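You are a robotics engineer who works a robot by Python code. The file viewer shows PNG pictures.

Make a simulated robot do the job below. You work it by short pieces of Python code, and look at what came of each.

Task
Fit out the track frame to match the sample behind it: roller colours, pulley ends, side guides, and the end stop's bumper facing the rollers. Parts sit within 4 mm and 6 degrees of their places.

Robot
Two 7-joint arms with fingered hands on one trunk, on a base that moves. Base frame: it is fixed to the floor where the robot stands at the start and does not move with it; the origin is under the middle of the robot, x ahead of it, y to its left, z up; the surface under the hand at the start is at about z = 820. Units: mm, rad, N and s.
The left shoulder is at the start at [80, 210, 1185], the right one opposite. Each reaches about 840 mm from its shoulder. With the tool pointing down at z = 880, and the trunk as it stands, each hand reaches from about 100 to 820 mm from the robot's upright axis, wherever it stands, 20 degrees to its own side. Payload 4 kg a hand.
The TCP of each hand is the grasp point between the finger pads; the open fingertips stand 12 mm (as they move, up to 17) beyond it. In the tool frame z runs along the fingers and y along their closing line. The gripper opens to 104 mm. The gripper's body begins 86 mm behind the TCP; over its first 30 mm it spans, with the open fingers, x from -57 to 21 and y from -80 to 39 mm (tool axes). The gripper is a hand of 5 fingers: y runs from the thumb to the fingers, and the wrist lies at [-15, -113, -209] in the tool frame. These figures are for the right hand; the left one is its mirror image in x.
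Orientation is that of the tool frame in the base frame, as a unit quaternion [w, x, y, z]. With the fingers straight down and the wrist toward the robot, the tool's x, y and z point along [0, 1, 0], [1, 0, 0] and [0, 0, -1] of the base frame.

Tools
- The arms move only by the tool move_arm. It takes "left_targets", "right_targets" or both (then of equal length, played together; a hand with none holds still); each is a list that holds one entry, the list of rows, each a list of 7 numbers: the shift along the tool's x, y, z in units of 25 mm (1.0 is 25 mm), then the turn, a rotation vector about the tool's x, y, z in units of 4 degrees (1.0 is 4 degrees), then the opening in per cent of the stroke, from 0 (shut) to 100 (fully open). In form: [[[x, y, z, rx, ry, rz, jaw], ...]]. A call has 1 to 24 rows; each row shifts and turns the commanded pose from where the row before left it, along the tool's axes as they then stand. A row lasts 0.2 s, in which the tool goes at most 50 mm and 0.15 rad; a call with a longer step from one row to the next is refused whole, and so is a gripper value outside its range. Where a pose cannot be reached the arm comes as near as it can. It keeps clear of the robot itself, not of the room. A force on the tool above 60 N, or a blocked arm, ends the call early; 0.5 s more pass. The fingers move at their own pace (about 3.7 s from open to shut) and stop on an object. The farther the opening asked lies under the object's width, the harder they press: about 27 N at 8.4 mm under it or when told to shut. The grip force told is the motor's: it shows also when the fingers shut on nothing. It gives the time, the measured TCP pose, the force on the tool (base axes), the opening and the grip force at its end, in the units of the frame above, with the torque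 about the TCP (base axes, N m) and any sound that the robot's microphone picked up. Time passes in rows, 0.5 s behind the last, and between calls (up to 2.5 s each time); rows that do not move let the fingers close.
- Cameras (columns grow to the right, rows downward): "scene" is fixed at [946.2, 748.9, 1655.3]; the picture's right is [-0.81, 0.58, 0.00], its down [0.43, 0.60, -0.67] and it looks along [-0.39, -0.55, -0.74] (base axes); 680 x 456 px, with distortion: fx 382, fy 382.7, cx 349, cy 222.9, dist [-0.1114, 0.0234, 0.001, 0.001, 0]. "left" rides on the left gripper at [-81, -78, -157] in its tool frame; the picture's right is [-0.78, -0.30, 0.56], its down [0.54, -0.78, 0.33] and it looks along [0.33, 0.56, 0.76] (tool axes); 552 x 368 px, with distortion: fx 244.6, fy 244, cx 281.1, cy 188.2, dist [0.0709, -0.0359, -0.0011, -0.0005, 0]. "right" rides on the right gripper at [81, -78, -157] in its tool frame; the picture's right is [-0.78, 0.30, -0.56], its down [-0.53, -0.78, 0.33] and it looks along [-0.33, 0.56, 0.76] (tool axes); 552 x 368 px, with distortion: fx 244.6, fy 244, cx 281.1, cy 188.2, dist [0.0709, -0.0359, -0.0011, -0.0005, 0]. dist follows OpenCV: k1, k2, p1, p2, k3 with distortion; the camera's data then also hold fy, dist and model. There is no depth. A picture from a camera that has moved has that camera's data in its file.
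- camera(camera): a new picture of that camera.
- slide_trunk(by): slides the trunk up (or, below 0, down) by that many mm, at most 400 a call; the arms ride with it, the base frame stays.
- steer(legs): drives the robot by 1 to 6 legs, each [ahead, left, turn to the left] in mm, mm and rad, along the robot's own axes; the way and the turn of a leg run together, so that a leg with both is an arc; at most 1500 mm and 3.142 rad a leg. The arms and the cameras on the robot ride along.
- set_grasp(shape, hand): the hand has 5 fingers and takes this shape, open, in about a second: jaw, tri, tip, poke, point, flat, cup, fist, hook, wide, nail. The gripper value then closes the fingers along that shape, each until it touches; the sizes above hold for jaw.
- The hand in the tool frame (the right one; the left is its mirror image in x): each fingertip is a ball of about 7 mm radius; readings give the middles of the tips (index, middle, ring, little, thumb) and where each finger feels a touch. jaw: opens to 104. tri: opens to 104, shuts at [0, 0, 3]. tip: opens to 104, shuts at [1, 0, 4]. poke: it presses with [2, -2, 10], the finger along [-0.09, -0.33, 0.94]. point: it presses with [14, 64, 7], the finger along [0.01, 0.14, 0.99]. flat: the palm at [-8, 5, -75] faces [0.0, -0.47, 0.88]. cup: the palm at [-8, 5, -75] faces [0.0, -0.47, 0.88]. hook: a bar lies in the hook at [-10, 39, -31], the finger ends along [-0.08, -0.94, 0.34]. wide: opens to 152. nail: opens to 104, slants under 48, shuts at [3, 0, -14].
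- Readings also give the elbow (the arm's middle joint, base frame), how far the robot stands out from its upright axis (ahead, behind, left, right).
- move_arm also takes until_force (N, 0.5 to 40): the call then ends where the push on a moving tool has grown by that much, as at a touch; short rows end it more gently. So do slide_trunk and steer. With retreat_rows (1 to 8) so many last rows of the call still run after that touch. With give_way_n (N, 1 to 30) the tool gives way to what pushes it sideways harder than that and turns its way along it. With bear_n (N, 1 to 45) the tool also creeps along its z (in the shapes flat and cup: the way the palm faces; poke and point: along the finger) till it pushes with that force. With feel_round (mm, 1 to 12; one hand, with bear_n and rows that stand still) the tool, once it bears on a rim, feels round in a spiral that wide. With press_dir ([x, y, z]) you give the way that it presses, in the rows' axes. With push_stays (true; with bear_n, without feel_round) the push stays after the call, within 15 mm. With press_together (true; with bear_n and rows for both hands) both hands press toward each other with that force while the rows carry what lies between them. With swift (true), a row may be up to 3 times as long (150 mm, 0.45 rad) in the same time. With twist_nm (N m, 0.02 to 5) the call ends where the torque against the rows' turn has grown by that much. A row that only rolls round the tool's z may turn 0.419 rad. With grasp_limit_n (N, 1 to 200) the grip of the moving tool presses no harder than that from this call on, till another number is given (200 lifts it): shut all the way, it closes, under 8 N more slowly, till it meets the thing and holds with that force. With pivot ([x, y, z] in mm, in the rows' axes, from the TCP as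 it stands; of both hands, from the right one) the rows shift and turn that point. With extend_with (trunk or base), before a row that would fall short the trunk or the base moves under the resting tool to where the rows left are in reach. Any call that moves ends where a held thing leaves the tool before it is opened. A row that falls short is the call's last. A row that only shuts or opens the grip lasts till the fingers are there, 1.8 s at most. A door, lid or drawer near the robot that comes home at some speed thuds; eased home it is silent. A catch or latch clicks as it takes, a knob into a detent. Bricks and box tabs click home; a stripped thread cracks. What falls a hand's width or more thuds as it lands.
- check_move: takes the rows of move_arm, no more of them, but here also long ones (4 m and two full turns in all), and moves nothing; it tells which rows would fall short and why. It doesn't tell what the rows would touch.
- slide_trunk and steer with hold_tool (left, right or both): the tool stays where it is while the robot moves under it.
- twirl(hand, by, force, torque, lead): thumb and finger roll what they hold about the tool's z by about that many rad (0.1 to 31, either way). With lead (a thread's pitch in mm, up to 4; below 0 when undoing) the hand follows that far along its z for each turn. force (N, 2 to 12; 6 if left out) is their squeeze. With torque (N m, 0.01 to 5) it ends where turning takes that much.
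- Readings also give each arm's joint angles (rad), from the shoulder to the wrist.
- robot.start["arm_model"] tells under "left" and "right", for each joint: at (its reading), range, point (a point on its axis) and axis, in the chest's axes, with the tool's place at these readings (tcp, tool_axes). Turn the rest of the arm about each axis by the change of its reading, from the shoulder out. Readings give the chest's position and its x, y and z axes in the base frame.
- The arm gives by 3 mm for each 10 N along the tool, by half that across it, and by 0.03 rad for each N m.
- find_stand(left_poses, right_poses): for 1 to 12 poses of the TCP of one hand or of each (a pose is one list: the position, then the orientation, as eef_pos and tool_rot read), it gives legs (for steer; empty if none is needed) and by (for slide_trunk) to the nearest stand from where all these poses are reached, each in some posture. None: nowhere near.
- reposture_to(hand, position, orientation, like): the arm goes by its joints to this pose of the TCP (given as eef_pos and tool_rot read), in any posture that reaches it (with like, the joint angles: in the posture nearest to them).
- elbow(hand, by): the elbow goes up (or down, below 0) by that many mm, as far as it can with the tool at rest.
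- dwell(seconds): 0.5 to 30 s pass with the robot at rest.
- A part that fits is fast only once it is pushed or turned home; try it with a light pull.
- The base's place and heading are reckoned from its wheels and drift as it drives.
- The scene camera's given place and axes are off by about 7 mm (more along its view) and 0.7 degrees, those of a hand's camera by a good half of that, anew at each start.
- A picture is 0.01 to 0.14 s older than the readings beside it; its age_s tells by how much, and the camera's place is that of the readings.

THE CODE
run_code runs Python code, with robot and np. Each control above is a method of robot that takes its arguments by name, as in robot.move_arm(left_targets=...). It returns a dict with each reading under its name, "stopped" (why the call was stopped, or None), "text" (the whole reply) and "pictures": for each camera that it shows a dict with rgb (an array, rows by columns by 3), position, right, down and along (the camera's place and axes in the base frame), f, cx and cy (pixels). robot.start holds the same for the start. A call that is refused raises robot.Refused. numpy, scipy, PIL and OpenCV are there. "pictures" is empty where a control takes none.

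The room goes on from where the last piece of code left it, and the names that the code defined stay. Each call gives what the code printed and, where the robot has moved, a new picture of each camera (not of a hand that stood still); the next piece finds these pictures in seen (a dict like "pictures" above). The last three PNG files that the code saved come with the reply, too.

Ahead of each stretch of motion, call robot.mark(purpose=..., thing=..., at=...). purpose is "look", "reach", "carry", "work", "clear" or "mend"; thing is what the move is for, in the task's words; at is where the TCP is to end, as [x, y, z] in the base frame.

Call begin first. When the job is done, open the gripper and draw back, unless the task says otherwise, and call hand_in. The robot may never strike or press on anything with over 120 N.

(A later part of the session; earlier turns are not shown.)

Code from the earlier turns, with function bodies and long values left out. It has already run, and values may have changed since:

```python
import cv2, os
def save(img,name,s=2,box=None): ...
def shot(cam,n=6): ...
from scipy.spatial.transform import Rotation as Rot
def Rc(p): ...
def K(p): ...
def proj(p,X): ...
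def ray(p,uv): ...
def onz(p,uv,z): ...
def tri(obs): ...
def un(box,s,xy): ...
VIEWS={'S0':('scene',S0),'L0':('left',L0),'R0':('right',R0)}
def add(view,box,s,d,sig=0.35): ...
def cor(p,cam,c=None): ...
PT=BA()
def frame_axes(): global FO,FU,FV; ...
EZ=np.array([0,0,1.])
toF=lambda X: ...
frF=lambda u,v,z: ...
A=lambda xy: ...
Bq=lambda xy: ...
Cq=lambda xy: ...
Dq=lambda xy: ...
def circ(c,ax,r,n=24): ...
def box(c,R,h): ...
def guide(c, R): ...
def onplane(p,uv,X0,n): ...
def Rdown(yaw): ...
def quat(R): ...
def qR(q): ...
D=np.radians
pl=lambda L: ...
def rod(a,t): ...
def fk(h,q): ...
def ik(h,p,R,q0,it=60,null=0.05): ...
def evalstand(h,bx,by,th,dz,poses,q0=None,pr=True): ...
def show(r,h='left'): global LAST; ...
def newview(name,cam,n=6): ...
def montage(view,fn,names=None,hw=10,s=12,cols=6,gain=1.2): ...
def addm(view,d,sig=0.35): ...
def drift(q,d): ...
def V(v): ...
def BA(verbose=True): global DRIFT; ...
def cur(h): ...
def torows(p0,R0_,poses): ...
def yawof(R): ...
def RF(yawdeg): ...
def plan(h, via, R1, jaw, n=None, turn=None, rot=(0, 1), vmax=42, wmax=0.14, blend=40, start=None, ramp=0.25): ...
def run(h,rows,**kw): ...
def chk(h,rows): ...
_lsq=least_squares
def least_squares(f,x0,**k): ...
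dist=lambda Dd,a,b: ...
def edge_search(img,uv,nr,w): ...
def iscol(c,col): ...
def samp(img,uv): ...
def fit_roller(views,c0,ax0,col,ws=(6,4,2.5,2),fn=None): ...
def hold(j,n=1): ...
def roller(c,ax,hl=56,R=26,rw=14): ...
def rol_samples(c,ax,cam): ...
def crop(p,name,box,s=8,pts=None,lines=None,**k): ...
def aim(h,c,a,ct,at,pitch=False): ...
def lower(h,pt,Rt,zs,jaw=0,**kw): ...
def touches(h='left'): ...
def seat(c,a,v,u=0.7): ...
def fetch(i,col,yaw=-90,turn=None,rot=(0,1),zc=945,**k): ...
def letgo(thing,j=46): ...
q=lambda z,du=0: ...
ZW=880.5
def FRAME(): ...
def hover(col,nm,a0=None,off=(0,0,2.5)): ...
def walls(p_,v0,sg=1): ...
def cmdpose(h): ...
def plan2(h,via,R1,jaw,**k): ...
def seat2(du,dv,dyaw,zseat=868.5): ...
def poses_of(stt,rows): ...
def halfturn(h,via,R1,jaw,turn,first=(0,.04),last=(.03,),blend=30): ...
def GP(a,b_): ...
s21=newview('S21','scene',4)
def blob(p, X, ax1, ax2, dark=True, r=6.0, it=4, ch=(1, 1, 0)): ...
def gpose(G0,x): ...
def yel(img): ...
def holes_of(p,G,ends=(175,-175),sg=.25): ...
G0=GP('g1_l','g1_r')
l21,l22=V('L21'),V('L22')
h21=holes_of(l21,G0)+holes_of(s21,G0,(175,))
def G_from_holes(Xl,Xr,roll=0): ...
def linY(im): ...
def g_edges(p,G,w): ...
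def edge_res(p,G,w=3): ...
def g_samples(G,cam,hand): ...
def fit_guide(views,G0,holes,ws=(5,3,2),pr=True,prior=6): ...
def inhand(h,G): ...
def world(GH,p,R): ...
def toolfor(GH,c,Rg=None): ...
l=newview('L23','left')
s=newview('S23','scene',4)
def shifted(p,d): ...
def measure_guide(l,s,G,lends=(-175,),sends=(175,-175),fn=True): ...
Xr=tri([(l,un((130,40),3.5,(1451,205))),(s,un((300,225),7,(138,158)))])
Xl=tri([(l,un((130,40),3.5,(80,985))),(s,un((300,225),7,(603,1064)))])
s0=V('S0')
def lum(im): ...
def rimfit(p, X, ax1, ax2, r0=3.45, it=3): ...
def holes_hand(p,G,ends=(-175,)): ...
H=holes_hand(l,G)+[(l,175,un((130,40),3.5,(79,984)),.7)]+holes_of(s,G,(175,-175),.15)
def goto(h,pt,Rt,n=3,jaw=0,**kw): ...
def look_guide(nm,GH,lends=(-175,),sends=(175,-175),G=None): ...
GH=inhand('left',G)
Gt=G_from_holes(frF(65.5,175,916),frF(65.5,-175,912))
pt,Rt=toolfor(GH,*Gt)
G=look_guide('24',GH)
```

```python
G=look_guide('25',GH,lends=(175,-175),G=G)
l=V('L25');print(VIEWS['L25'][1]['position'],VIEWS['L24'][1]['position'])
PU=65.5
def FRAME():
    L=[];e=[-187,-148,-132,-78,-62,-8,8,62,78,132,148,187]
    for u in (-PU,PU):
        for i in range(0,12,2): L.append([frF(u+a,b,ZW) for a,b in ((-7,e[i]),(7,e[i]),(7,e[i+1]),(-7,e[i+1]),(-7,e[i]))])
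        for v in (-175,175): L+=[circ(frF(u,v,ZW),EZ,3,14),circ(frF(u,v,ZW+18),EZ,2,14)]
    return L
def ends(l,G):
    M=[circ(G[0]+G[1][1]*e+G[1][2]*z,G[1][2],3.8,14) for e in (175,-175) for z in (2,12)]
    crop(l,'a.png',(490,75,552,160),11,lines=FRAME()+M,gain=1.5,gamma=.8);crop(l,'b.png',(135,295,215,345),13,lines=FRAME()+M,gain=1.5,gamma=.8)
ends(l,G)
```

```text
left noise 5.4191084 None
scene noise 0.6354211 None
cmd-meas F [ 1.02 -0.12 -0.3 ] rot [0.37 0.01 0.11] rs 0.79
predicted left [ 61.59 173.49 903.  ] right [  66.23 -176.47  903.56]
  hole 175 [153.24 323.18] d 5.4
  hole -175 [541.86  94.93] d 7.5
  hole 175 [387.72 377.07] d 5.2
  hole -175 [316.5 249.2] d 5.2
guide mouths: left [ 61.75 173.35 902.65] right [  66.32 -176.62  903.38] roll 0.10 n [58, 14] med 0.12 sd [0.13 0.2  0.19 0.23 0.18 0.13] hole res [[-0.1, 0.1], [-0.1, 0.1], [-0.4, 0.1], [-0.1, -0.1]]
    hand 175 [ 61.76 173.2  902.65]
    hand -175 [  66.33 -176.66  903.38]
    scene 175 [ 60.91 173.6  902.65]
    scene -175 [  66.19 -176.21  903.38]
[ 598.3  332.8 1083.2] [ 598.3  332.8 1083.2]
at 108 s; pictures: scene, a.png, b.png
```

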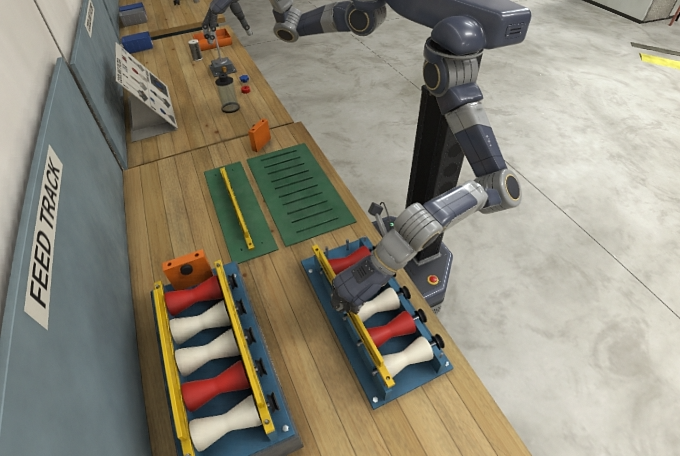

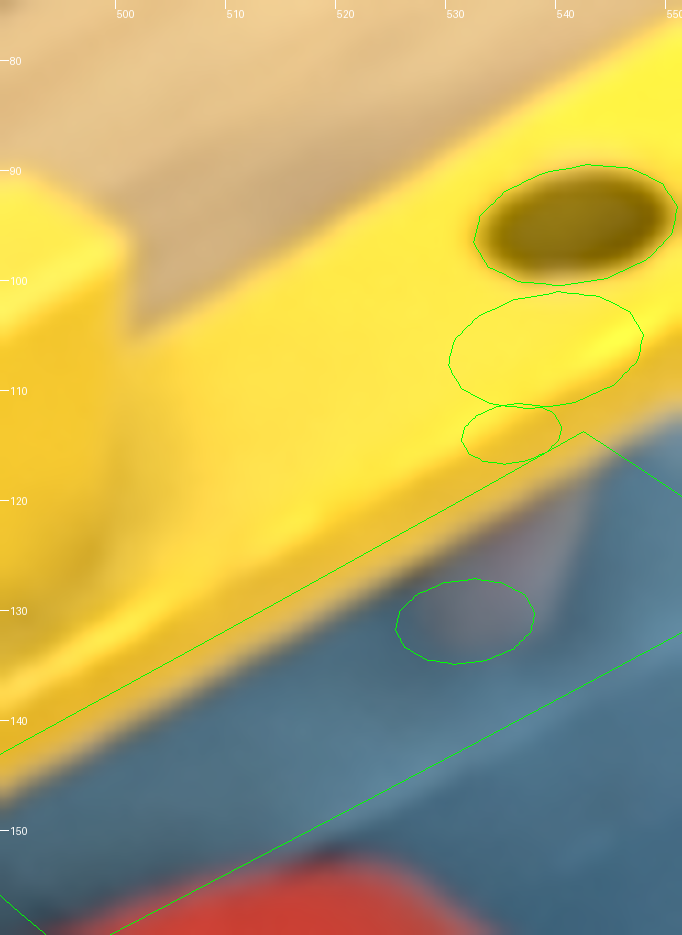

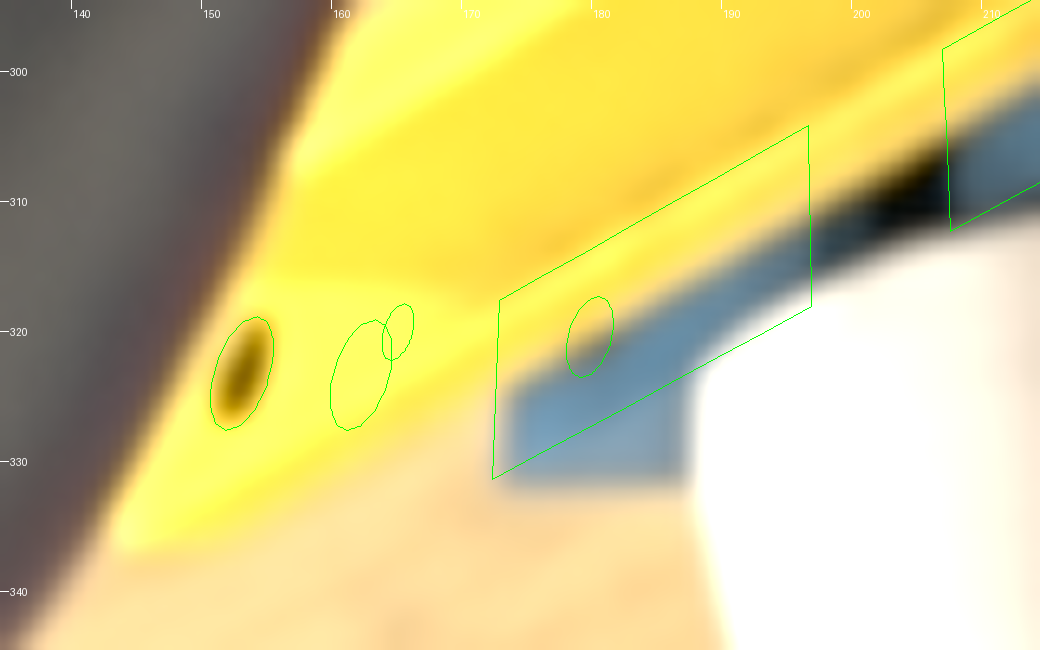

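```python
def nudge(h,steps,jaw=0,**kw):
    # steps: cumulative (du,dv,dz,turn about u, about v, about z in degrees)
    p,R=cur(h)
    return run(h,torows(p,R,[(p+FU*s[0]+FV*s[1]+EZ*s[2],Rot.from_rotvec(D(s[3])*FU+D(s[4])*FV+D(s[5])*EZ).as_matrix()@R,jaw) for s in steps]),**kw)
r=nudge('left',[(.6,.5,-1,0,0,-.38),(1.2,1,-2.2,0,0,-.75)]) if (GH:=inhand('left',G)) else None
G=look_guide('26',GH,lends=(175,-175));ends(V('L26'),G)
```

```text
t 108.5 stop None | pos [704.8 394.2 931.3] F [ 66.94   1.57 931.3 ] yaw -0.22 tilt [ 5.37 -1.08]
   force [0.0, 0.5, -1.3] mom [0.02, 0.01, 0.0] w 1.7 gf 24.8 tips [[-10.2, 6.3, 4.4], [10.4, 5.7, 4.2], [25.2, -4.6, -66.0], [36.6, -5.8, -70.6], [-0.7, -10.1, 1.8]]
   q [1.553, 0.859, -1.175, 1.491, 1.059, -1.112, -0.346] elbow [290.8, 410.1, 1043.8] base [152.4, -5.2, -0.174] chest [153.9, -2.9, 1246.7]
    left_touch [[-10.1, 2.8, 3.9], [10.0, 1.9, 3.0], None, None, [0.1, -5.2, 4.0]]
    left joints allow a turn about the tool's z of [2.443, -2.094]
left noise 3.365259 None
scene noise 0.6355606 None
cmd-meas F [ 1.01 -0.38 -0.99] rot [ 0.1  -0.16 -0.42] rs 0.66
predicted left [ 64.19 173.99 901.93] right [  66.8  -176.    902.11]
  hole 175 [147.11 320.64] d 7.5
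  hole -175 [541.41  95.04] d 7.5
  hole 175 [382.17 376.14] d 2.7
  hole -175 [315.89 250.03] d 6.0
guide mouths: left [ 66.25 172.32 909.2 ] right [  68.55 -177.5   898.38] roll 1.71 n [9, 2] med 0.61 sd [0.27 0.35 0.27 0.41 0.46 0.27] hole res [[-0.1, -0.1], [0.4, -0.1], [2.8, 0.2], [-0.5, 0.3]]
    hand 175 [ 66.09 172.2  909.2 ]
    hand -175 [  68.63 -177.37  898.38]
    scene 175 [ 70.95 169.57 909.2 ]
    scene -175 [  67.07 -177.9   898.38]
at 109 s; pictures: scene, a.png, b.png
```

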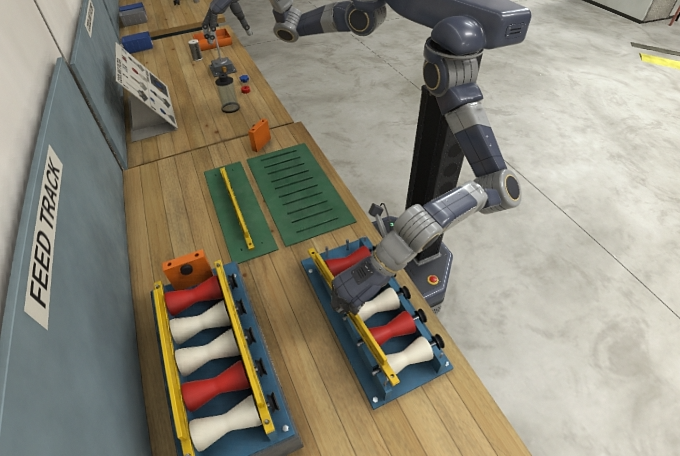

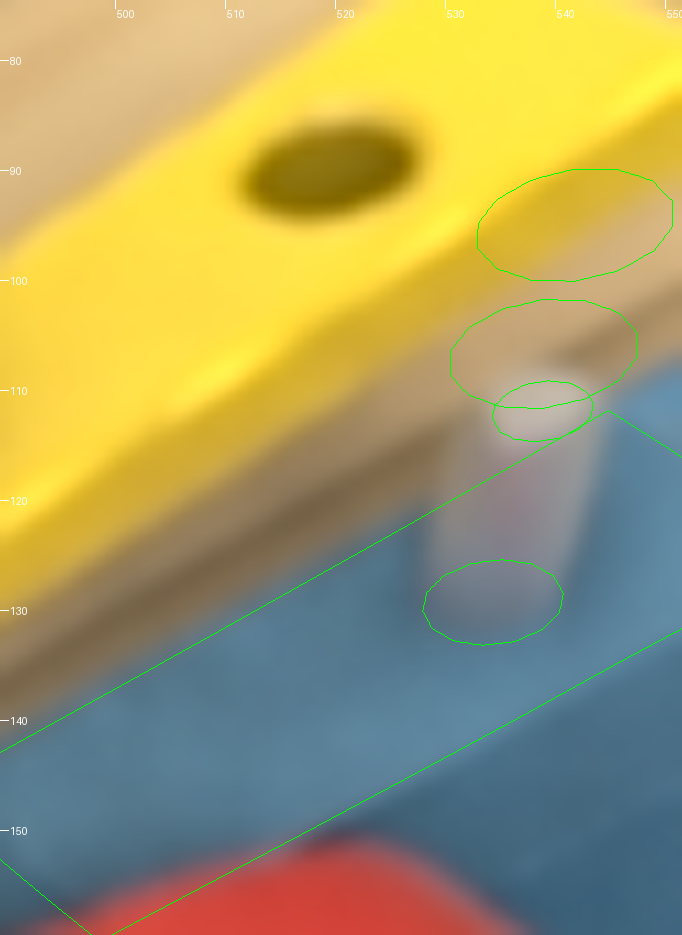

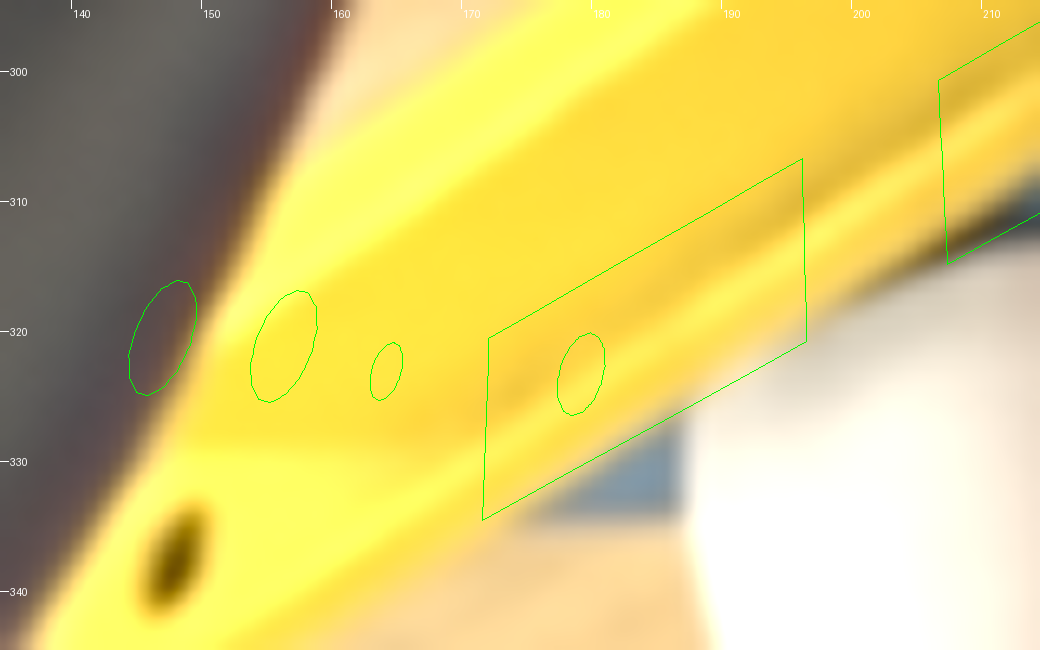

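```python
from scipy import ndimage as ndi
def find_holes(p,minA=2,maxA=260,size=None):
    im=p['f32'];size=size or (21 if p['f']<300 else 7)
    Rr=cv2.GaussianBlur(im[...,0].astype(np.float32),(0,0),.5);k=cv2.getStructuringElement(cv2.MORPH_ELLIPSE,(size,size))
    Y=(im[...,0]-im[...,2]).astype(np.float32)
    seed=np.full_like(Y,Y.max());seed[0]=Y[0];seed[-1]=Y[-1];seed[:,0]=Y[:,0]
    for i in range(400):
        n=np.maximum(cv2.erode(seed,np.ones((3,3),np.uint8)),Y)
        if (n==seed).all(): break
        seed=n
    dep=(seed-Y)*(seed>88);lab,n=ndi.label(dep>8);out=[]
    for i in range(1,n+1):
        m=lab==i
        if dep[m].max()>28 and minA<=m.sum()<=maxA:
            cy,cx=ndi.center_of_mass(np.minimum(dep,.6*dep[m].max())*m);out.append((round(cx,2),round(cy,2),int(m.sum())))
    return out
print(find_holes(V('L25')),find_holes(V('L26')),find_holes(V('S26')))
print(find_holes(shot('left',3)))
for i in range(4):
    r=robot.dwell(seconds=0.5 if i<2 else 1.0);LAST=r
    print(r['t'],r['left_grip_width'],r['left_gripper_force'],[r['left_fingertips'][k] for k in (0,1,4)],find_holes(shot('left',3)))
```

```text
[(np.float64(542.0), np.float64(95.11), 218)] [(np.float64(519.87), np.float64(89.85), 178), (np.float64(147.99), np.float64(337.62), 34)] [(np.float64(312.53), np.float64(252.53), 4), (np.float64(196.34), np.float64(254.58), 12), (np.float64(169.01), np.float64(263.85), 8), (np.float64(217.5), np.float64(264.64), 11), (np.float64(156.85), np.float64(285.74), 12), (np.float64(391.84), np.float64(375.58), 9), (np.float64(266.19), np.float64(421.28), 18)]
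left noise 2.379483 None
[(np.float64(519.85), np.float64(89.86), 177), (np.float64(147.98), np.float64(337.62), 34)]
left noise 1.8732529 None
109.0 1.7 24.6 [[-8.9, 8.6, 4.2], [10.4, 5.7, 4.2], [-0.7, -10.1, 1.8]] [(np.float64(517.0), np.float64(86.92), 172), (np.float64(149.02), np.float64(340.09), 44)]
left noise 5.09466 None
109.5 1.1 24.8 [[-11.2, 6.7, 4.3], [8.3, 5.6, 4.2], [-2.3, -10.3, 2.2]] [(np.float64(506.56), np.float64(80.96), 156), (np.float64(149.27), np.float64(349.5), 47)]
left noise 4.843109 None
110.5 1.7 25.0 [[-9.4, 7.6, 3.6], [7.3, 6.7, 3.9], [-1.4, -10.5, 1.9]] [(np.float64(223.17), np.float64(38.74), 153), (np.float64(519.98), np.float64(88.36), 170), (np.float64(148.56), np.float64(338.07), 43)]
left noise 1.7410843 None
111.5 1.7 25.5 [[-9.4, 7.6, 3.6], [7.3, 6.7, 3.9], [-1.4, -10.5, 1.9]] [(np.float64(520.8), np.float64(89.17), 176), (np.float64(148.37), np.float64(337.62), 40)]
at 112 s; pictures: scene
```

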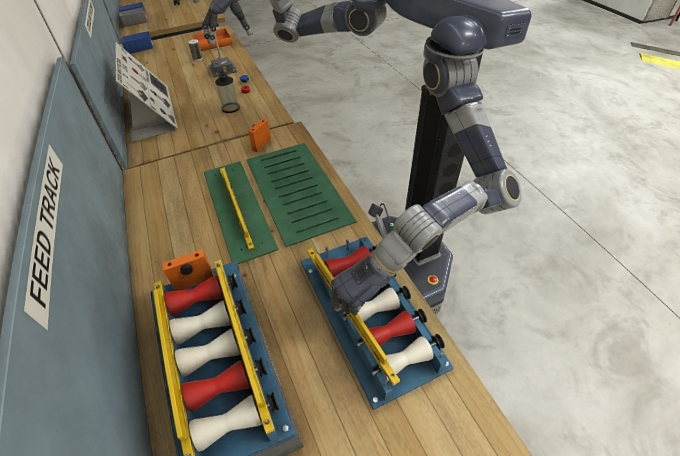

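```python
def track(tag=''):
    r=LAST;ims=[robot.camera(camera='left')['pictures']['left'] for i in range(3)];q=dict(ims[0]);q['f32']=np.mean([i['rgb'].astype(np.float32) for i in ims],0)
    print(tag,r['t'],r['left_grip_width'],r['left_gripper_force'],[r['left_fingertips'][k] for k in (0,1,4)],[(float(a),float(b)) for a,b,n in find_holes(q) if b>55])
r=robot.move_arm(left_targets=[hold(0,2)],grasp_limit_n=10);LAST=r;track()
for i in range(4):
    LAST=robot.dwell(seconds=0.5);track()
```

```text
112.4 2.7 11.4 [[-10.5, 7.7, 3.7], [8.4, 7.4, 4.1], [-1.4, -10.8, 2.8]] [(540.05, 90.46), (155.89, 325.41)]
 112.9 2.8 10.7 [[-9.6, 8.2, 4.1], [8.4, 7.4, 4.1], [-1.4, -10.8, 2.8]] [(528.84, 90.01), (151.81, 332.14)]
 113.4 3.6 10.6 [[-9.2, 7.0, 3.9], [8.8, 6.2, 4.0], [-1.8, -11.1, 2.3]] [(531.95, 94.15)]
 113.9 3.6 10.2 [[-9.2, 7.0, 3.9], [8.8, 6.2, 4.0], [-1.8, -11.1, 2.3]] [(531.73, 94.3)]
 114.4 3.6 10.0 [[-9.2, 7.0, 3.9], [8.8, 6.2, 4.0], [-1.8, -11.1, 2.3]] [(531.74, 94.32)]
at 114 s; pictures: scene
```

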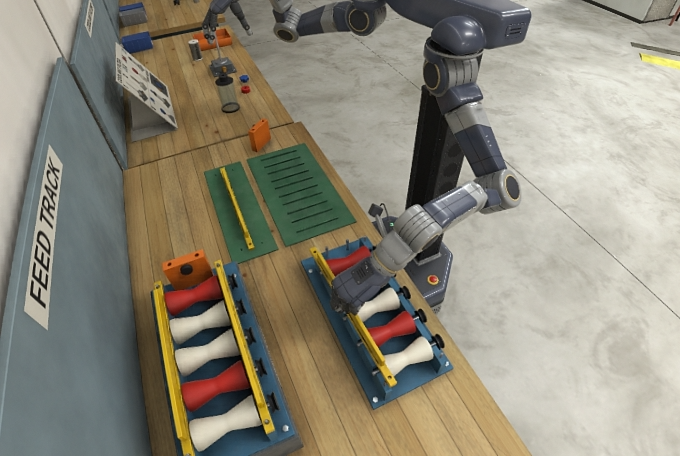

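```python
def look2(nm,u0,roll=0,pics=True):
    l=newview('L'+nm,'left');s=newview('S'+nm,'scene',4);cmdpose('left')
    hl=np.array(find_holes(l)).reshape(-1,3)[:,:2];hs=np.array(find_holes(s,minA=1)).reshape(-1,3)[:,:2];z=cur('left')[0][2]-18
    def near(h,p,X,d):
        if not len(h): return None
        e=np.linalg.norm(h-proj(p,X),axis=1);return h[e.argmin()] if e.min()<d else None
    H=[(p,e,near(h,p,frF(u0,e,z),d),sg) for p,h,d,sg in ((l,hl,45,.3),(s,hs,14,.2)) for e in (175,-175)];H=[h for h in H if h[2] is not None]
    Gi=G_from_holes(frF(u0,175,z),frF(u0,-175,z),roll)
    x=_lsq(lambda x:np.concatenate([(proj(p,gpose(Gi,x)[0]+gpose(Gi,x)[1][1]*e+gpose(Gi,x)[1][2]*12)[0]-uv)/sg for p,e,uv,sg in H]+[x/np.array([3,3,2,20,.3,20])]),np.zeros(6)).x
    G=gpose(Gi,x);H2=[]
    for h in holes_hand(l,G,(175,-175))+holes_of(s,G,(175,-175),.2):
        if np.linalg.norm(proj(h[0],G[0]+G[1][1]*h[1]+G[1][2]*12)[0]-h[2])<(2.0 if h[0]['f']<300 else .9): H2.append(h)
    G=fit_guide([l,s],G,H2)
    for p,e,uv,sg in H2:
        X=G[0]+G[1][1]*e+G[1][2]*12;Y=onz(p,uv,X[2])-10*G[1][2];print('   ','hand' if p['f']<300 else 'scene',e,toF(Y))
    if pics:
        ends(l,G);uv=proj(s,np.vstack(guide(*G)));crop(s,'c.png',(*(uv.min(0)-15),*(uv.max(0)+15)),7,gain=1.2)
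    return G
G=look2('27',PU)
```

```text
left noise 2.1219819 None
scene noise 0.63605875 None
cmd-meas F [-1.94 -0.02 -1.7 ] rot [ 0.28 -0.02 -0.48] rs 0.66
  hole 175 [149.75 330.39] d 5.7
  hole -175 [531.6   94.23] d 7.6
  hole 175 [389.27 376.5 ] d 5.1
  hole -175 [314.46 251.5 ] d 5.8
guide mouths: left [ 58.42 174.69 904.37] right [  72.34 -174.98  898.27] roll -0.74 n [59, 14] med 0.16 sd [0.13 0.23 0.2  0.27 0.17 0.16] hole res [[0.1, 0.0], [0.1, 0.0], [-0.1, 0.1], [0.1, 0.1]]
    hand 175 [ 58.49 174.85 904.37]
    hand -175 [  72.37 -174.98  898.27]
    scene 175 [ 58.24 174.6  904.37]
    scene -175 [  72.35 -175.36  898.27]
at 114 s; pictures: scene, a.png, b.png, c.png
```

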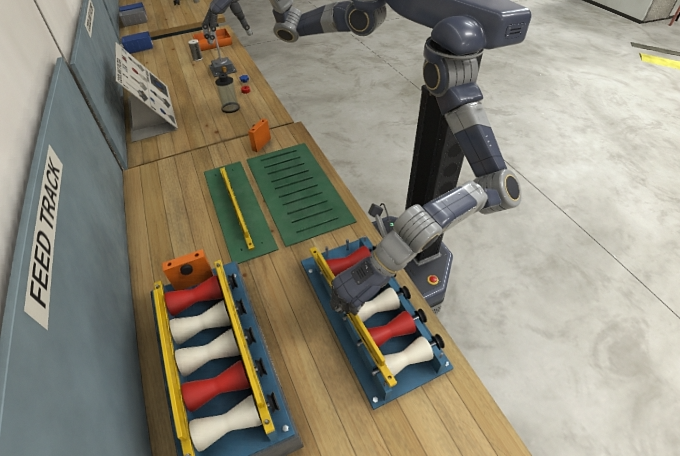

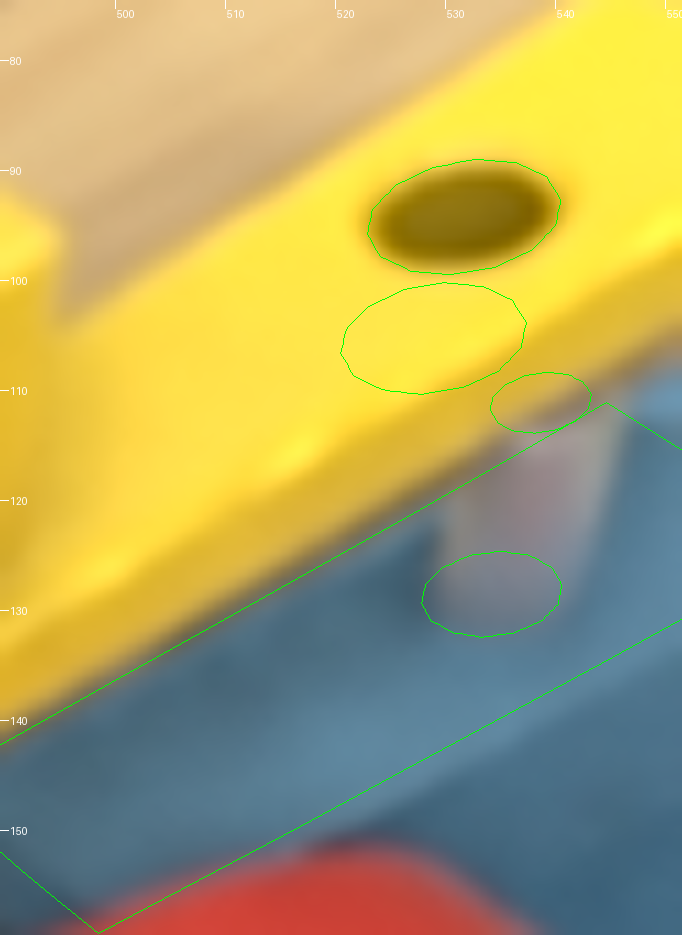

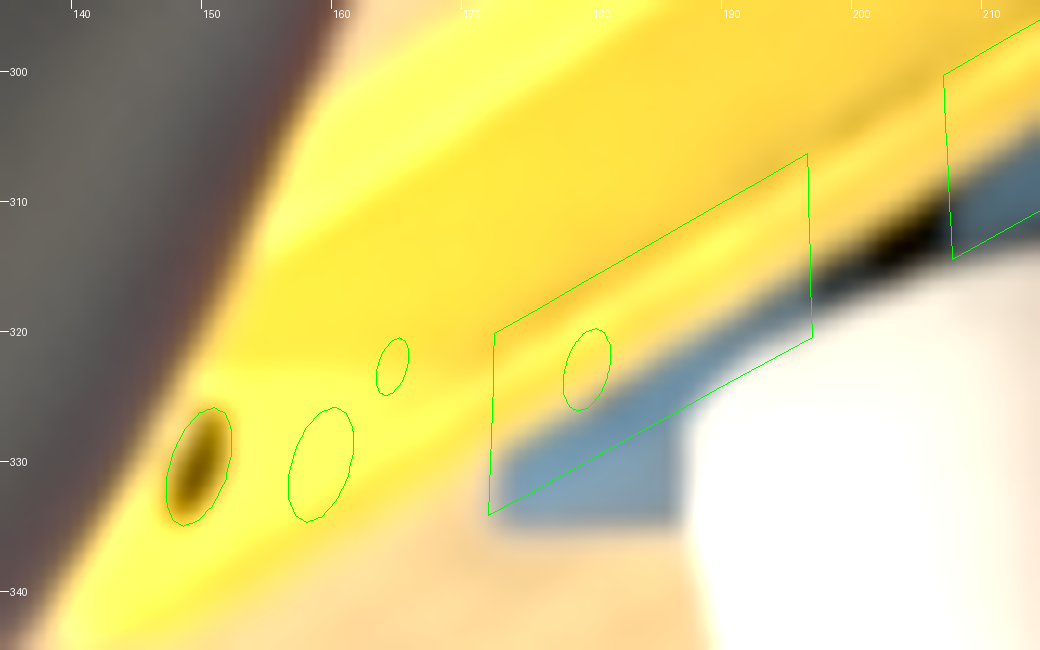

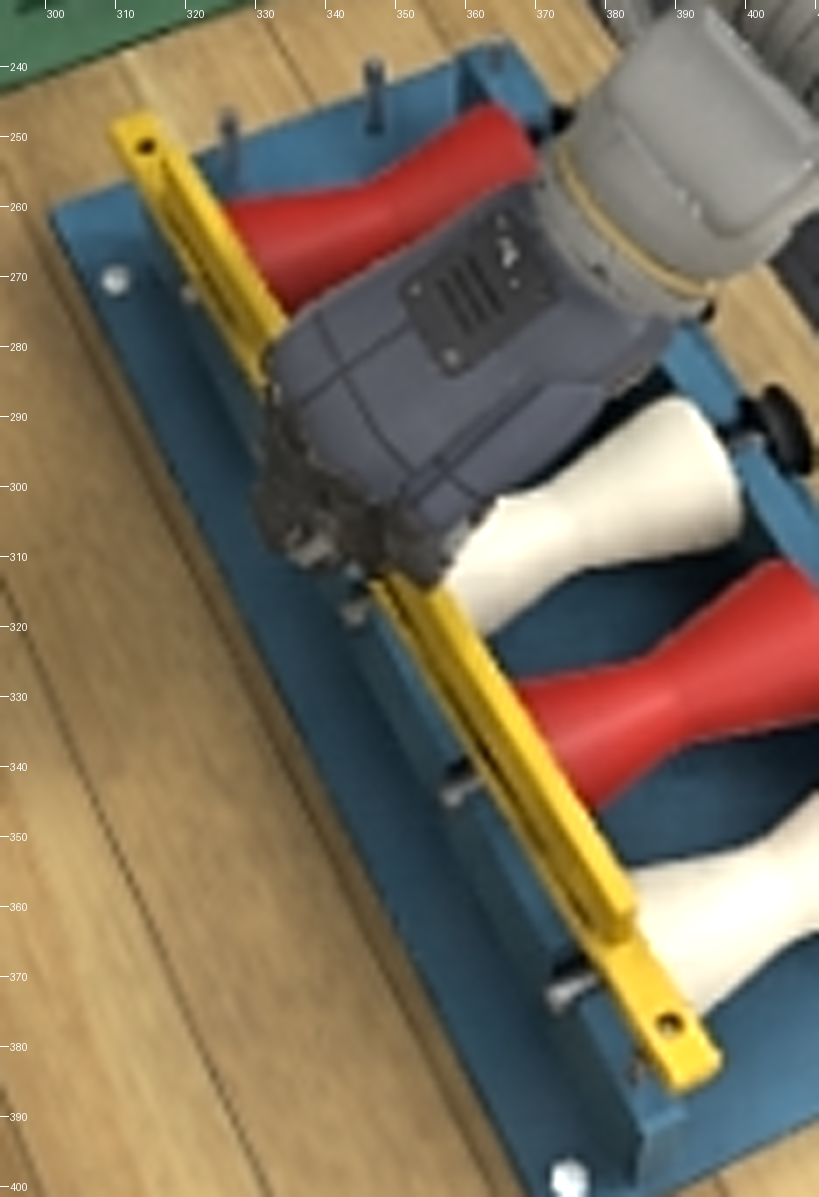

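```python
show(LAST)
r=nudge('left',[(.3,-.2,0,0,0,-.7),(.6,-.4,0,0,0,-1.5),(.9,-.6,0,0,0,-2.3)])
G=look2('28',PU)
```

```text
t 114.4 stop None | pos [707.3 394.  931.9] F [ 69.44   1.81 931.9 ] yaw -0.22 tilt [ 5.37 -1.08]
   force [-0.8, 0.3, -0.7] mom [-0.02, 0.0, 0.01] w 3.6 gf 10.0 tips [[-9.2, 7.0, 3.9], [8.8, 6.2, 4.0], [25.2, -4.6, -66.0], [36.6, -5.8, -70.6], [-1.8, -11.1, 2.3]]
   q [1.55, 0.86, -1.175, 1.489, 1.061, -1.11, -0.346] elbow [291.1, 410.1, 1043.0] base [152.4, -5.2, -0.174] chest [153.8, -2.9, 1246.7]
    left_mean force [0.04, 0.03, -0.9]
    left_touch [[-9.6, 2.5, 3.4], [8.1, 1.6, 3.4], None, None, [0.3, -6.2, 3.0]]
    right_mean force [-0.02, 0.05, -0.14]
t 115.2 stop None | pos [706.6 393.9 932.1] F [ 68.77   1.59 932.1 ] yaw -2.93 tilt [ 5.41 -0.95]
   force [-0.1, 0.2, -0.4] mom [0.03, -0.01, 0.0] w 2.9 gf 10.3 tips [[-9.2, 7.0, 3.9], [8.8, 6.2, 4.0], [25.2, -4.6, -66.0], [36.6, -5.8, -70.6], [-0.4, -12.8, 2.8]]
   q [1.543, 0.867, -1.169, 1.471, 1.096, -1.115, -0.403] elbow [289.4, 412.3, 1047.9] base [152.4, -5.2, -0.174] chest [153.8, -2.9, 1246.7]
    left_touch [[-8.7, 2.1, 4.2], [9.4, 1.2, 3.1], None, None, [-0.2, -5.6, 3.3]]
    left joints allow a turn about the tool's z of [2.443, -2.094]
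left noise 3.2305028 None
scene noise 0.6359496 None
cmd-meas F [-0.27 -0.53 -1.82] rot [-0.18  0.03  0.02] rs 0.69
  hole 175 [152.15 330.4 ] d 5.4
  hole -175 [532.15  91.78] d 7.6
  hole 175 [385.41 378.6 ] d 5.7
  hole -175 [316.56 250.  ] d 5.1
guide mouths: left [ 67.63 174.59 903.47] right [  66.49 -175.38  898.88] roll -1.45 n [60, 14] med 0.13 sd [0.13 0.26 0.22 0.3  0.17 0.17] hole res [[-0.2, 0.2], [0.2, -0.1], [-0.4, 0.1], [0.2, 0.5]]
    hand 175 [ 67.68 174.32 903.47]
    hand -175 [  66.53 -175.3   898.88]
    scene 175 [ 66.82 174.67 903.47]
    scene -175 [  66.19 -177.1   898.88]
at 115 s; pictures: scene, a.png, b.png, c.png
```

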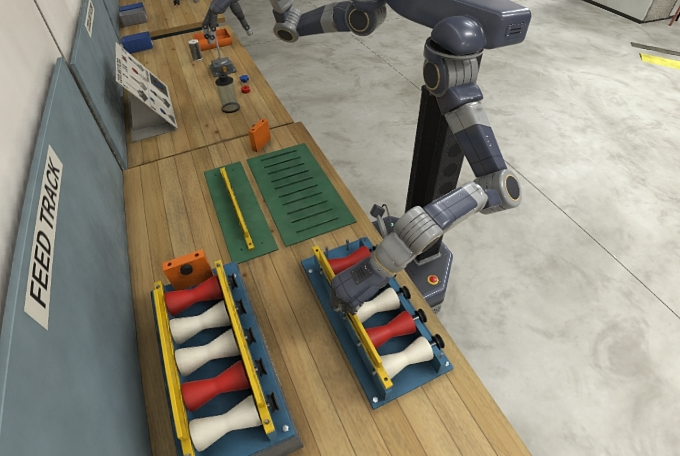

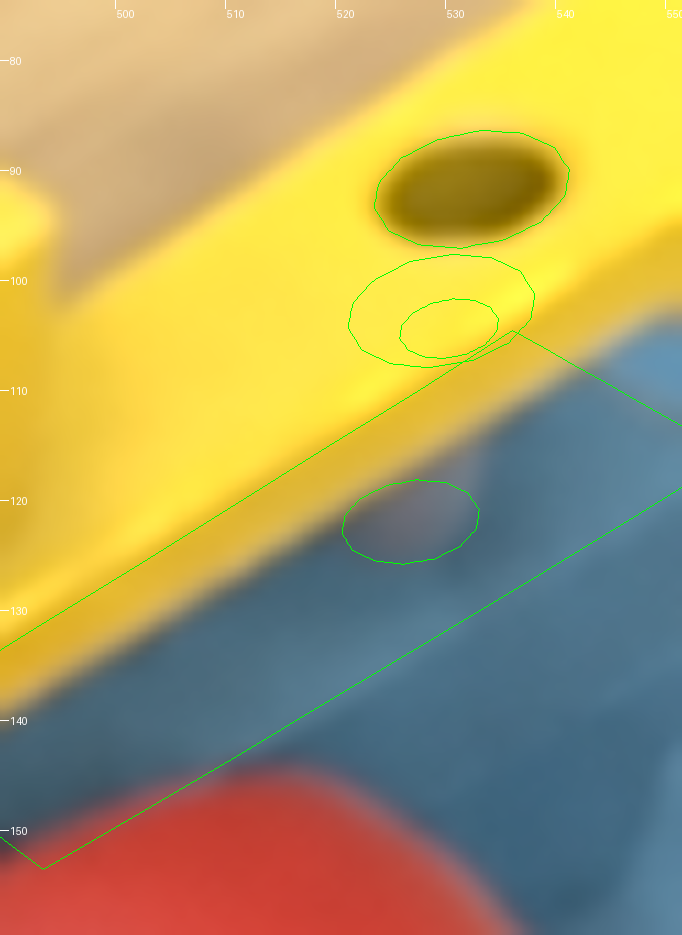

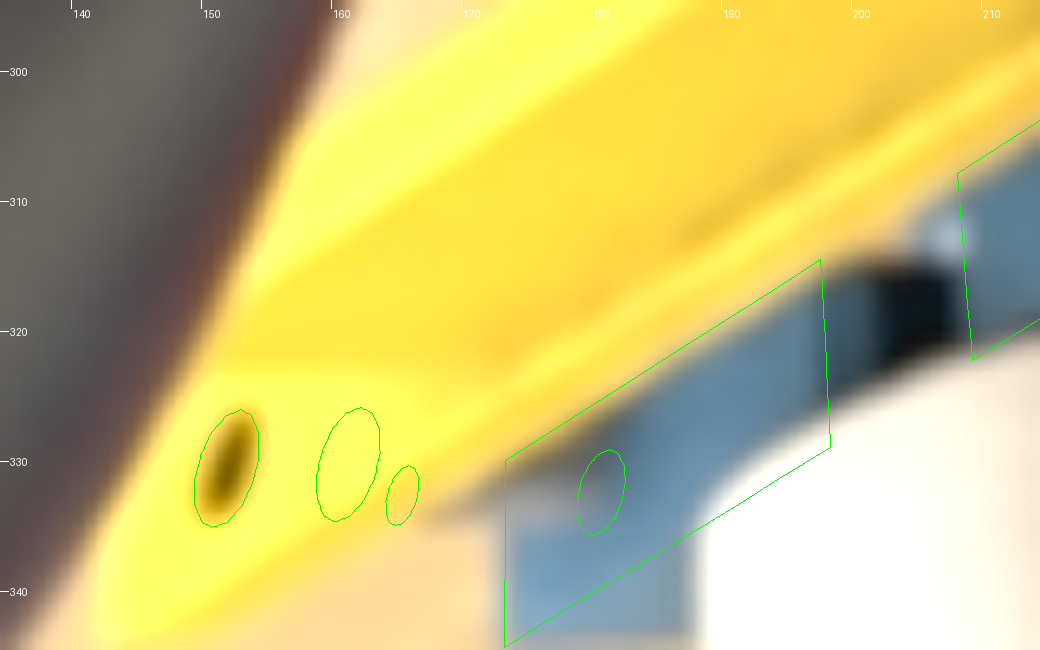

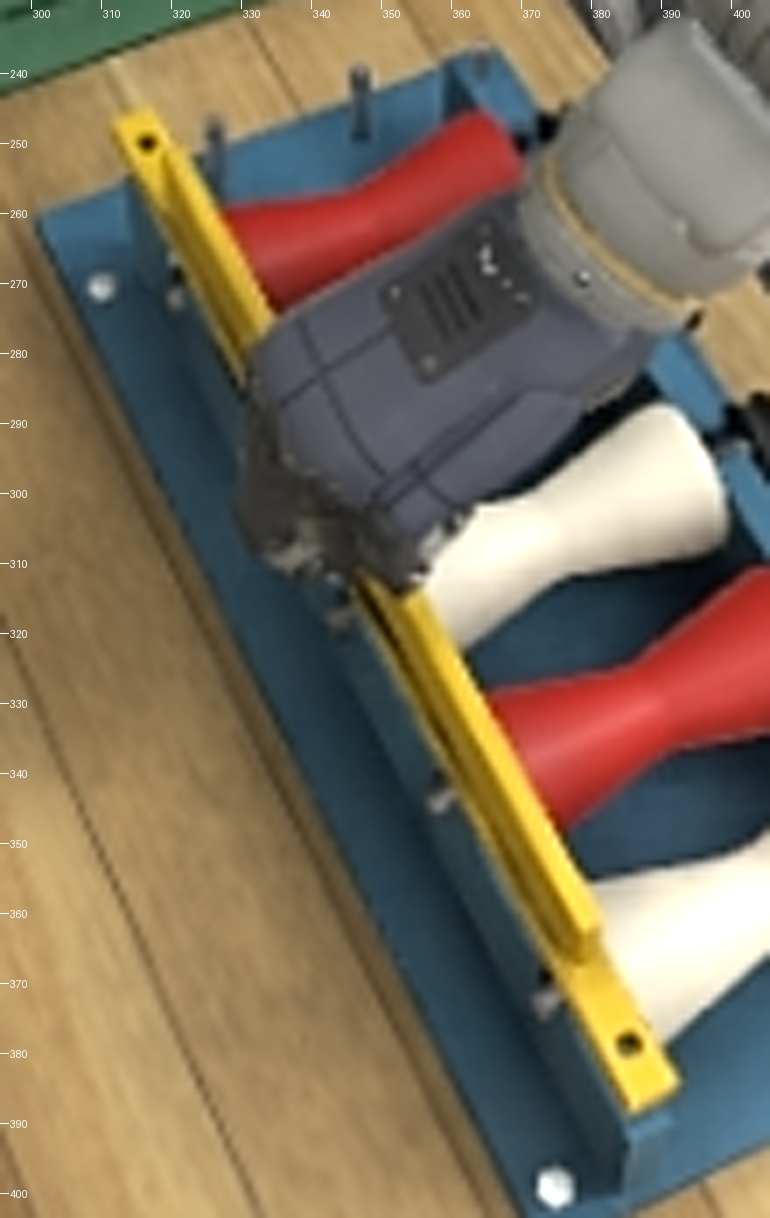

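```python
r=nudge('left',[(-.7,0,-1,0,0,0),(-1,0,-3,0,0,.05),(-1,0,-6,0,0,.1),(-1,0,-9,0,0,.1)],until_force=3)
G=look2('29',PU)
```

```text
t 116.4 stop None | pos [703.7 394.2 920.7] F [ 65.86   1.37 920.7 ] yaw -2.93 tilt [ 5.41 -0.95]
   force [-0.2, 0.1, 0.2] mom [-0.02, 0.01, 0.01] w 2.9 gf 10.3 tips [[-9.2, 7.0, 3.9], [8.8, 6.2, 4.0], [25.2, -4.6, -66.0], [36.6, -5.8, -70.6], [-0.4, -12.8, 2.8]]
   q [1.548, 0.848, -1.178, 1.463, 1.087, -1.101, -0.421] elbow [287.6, 410.7, 1040.7] base [152.4, -5.2, -0.174] chest [153.8, -2.9, 1246.7]
    left_touch [[-9.1, 2.0, 4.1], [9.2, 1.2, 3.9], None, None, [0.2, -5.5, 2.2]]
    left joints allow a turn about the tool's z of [2.443, -2.094]
left noise 4.3282957 None
scene noise 0.6361119 None
cmd-meas F [ 1.69 -0.35  0.48] rot [-0.11  0.05  0.14] rs 0.65
  hole 175 [152.89 331.4 ] d 5.5
  hole -175 [531.06  90.1 ] d 7.6
  hole 175 [385.56 379.95] d 6.4
  hole -175 [317.33 251.88] d 4.9
guide mouths: left [ 66.36 175.16 893.49] right [  65.95 -174.84  891.98] roll -1.32 n [61, 17] med 0.13 sd [0.13 0.33 0.23 0.38 0.17 0.21] hole res [[-0.3, 0.2], [0.2, -0.2], [-0.2, 0.6], [-0.1, 0.5]]
    hand 175 [ 66.37 174.69 893.49]
    hand -175 [  65.93 -174.69  891.98]
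    scene 175 [ 65.43 174.21 893.49]
    scene -175 [  65.03 -176.13  891.98]
at 116 s; pictures: scene, left, a.png, b.png, c.png
```

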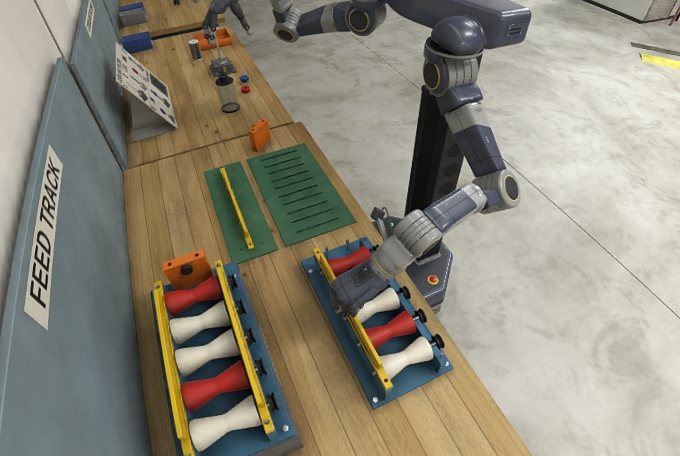

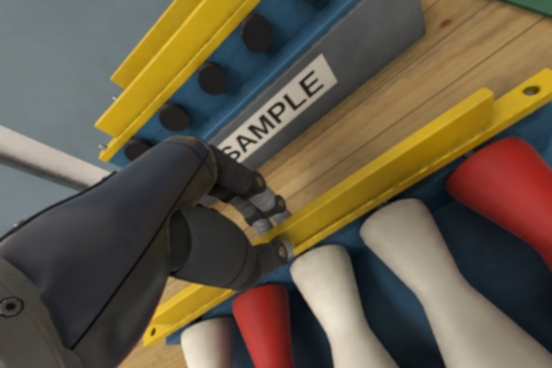

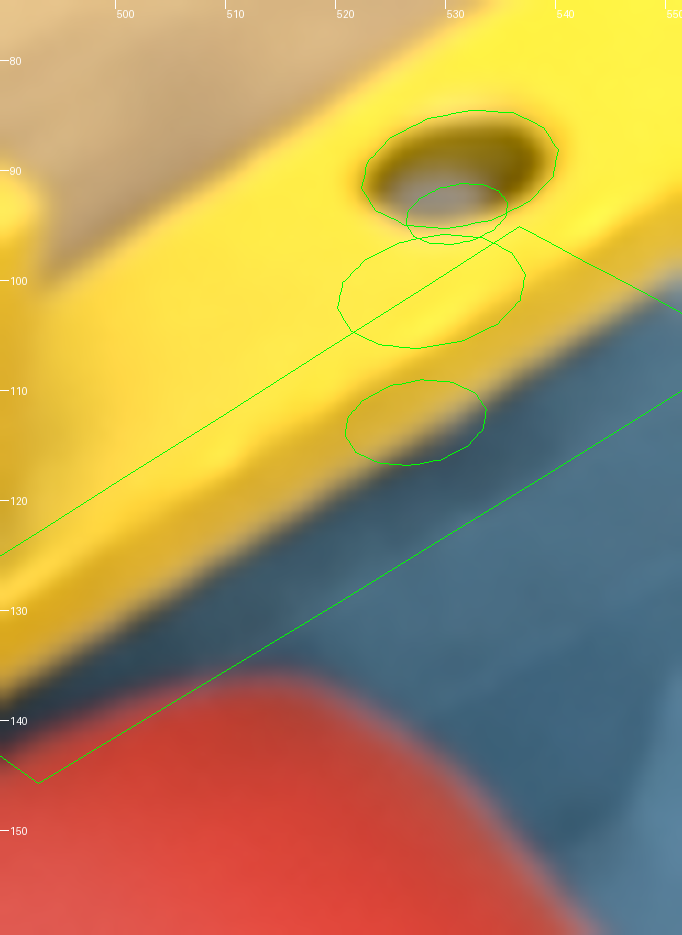

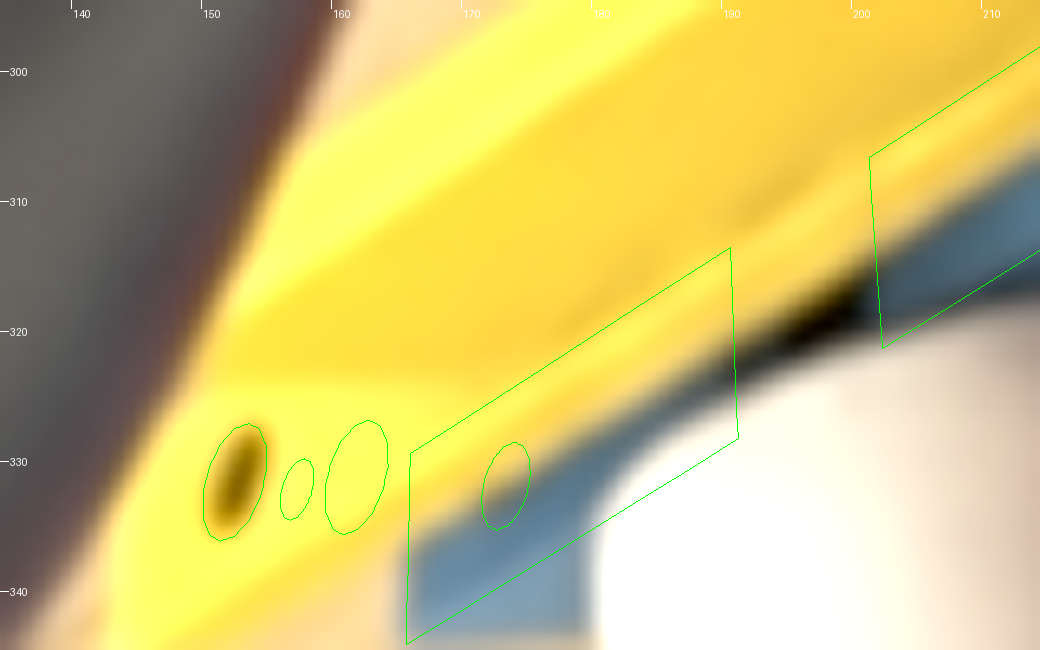

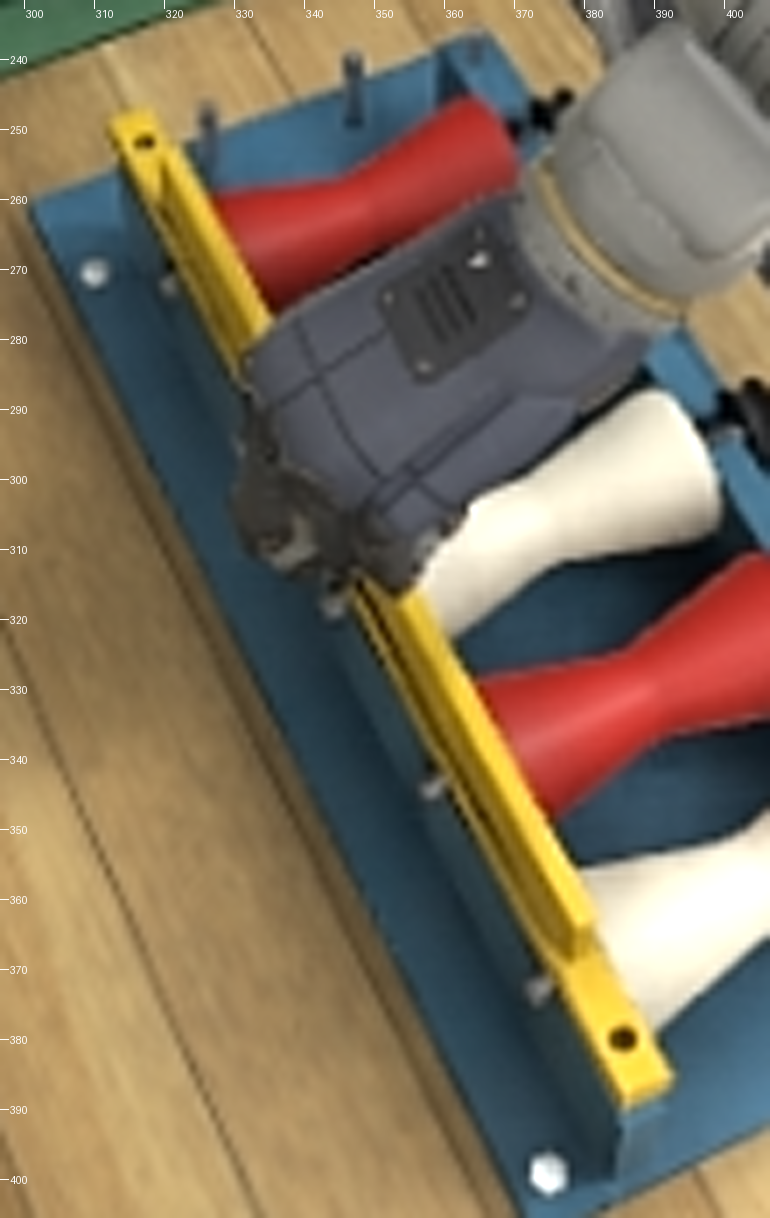

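```python
robot.mark(purpose='work',thing='side guide',at=frF(66.5,1,909).tolist())
r=nudge('left',[(-.3,0,-4,0,.3,0),(-.4,0,-8,0,.6,0),(-.4,0,-11,0,.8,0),(-.4,0,-13.5,0,.8,0),(-.4,0,-16,0,.8,0)],until_force=5)
l=newview('L30','left');s=newview('S30','scene',4)
G=G_from_holes(frF(PU,175,891),frF(PU,-175,891));ends(l,G);crop(s,'c.png',(300,230,410,410),7,gain=1.2)
fit_guide([l,s],G,[],prior=2)
```

```text
t 118.2 stop stopped in row 5 (left hand): the force on the tool changed by as much as was asked; the commanded pose now lies on the row's line, as far along as the tool got | pos [705.5 393.9 909.8] F [ 67.69   1.4  909.8 ] yaw -2.76 tilt [ 4.78 -1.15]
   force [3.1, 1.7, 0.4] mom [0.0, 0.03, 0.01] w 2.8 gf 9.7 tips [[-9.2, 7.0, 3.9], [8.8, 6.2, 4.0], [25.2, -4.6, -66.0], [36.6, -5.8, -70.6], [0.5, -10.7, 2.8]]
   q [1.55, 0.845, -1.201, 1.44, 1.087, -1.08, -0.428] elbow [287.5, 408.8, 1041.1] base [152.4, -5.2, -0.174] chest [153.9, -3.0, 1246.3]
    left_touch [[-8.4, 2.7, 4.8], [8.9, 2.1, 5.3], None, None, [0.1, -5.6, 2.7]]
    left joints allow a turn about the tool's z of [2.269, -2.269]
    stopped in row 5 (left hand) the force on the tool changed by as much as was asked; the commanded pose now lies on the row's line, as far along as the tool got
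left noise 2.3874643 None
scene noise 0.6356847 None
guide mouths: left [ 67.59 175.03 880.51] right [  66.42 -174.96  879.11] roll -4.41 n [34, 10] med 0.38 sd [0.58 1.99 0.61 0.79 0.34 0.46] hole res []
at 118 s; pictures: scene, left, a.png, b.png, c.png
```

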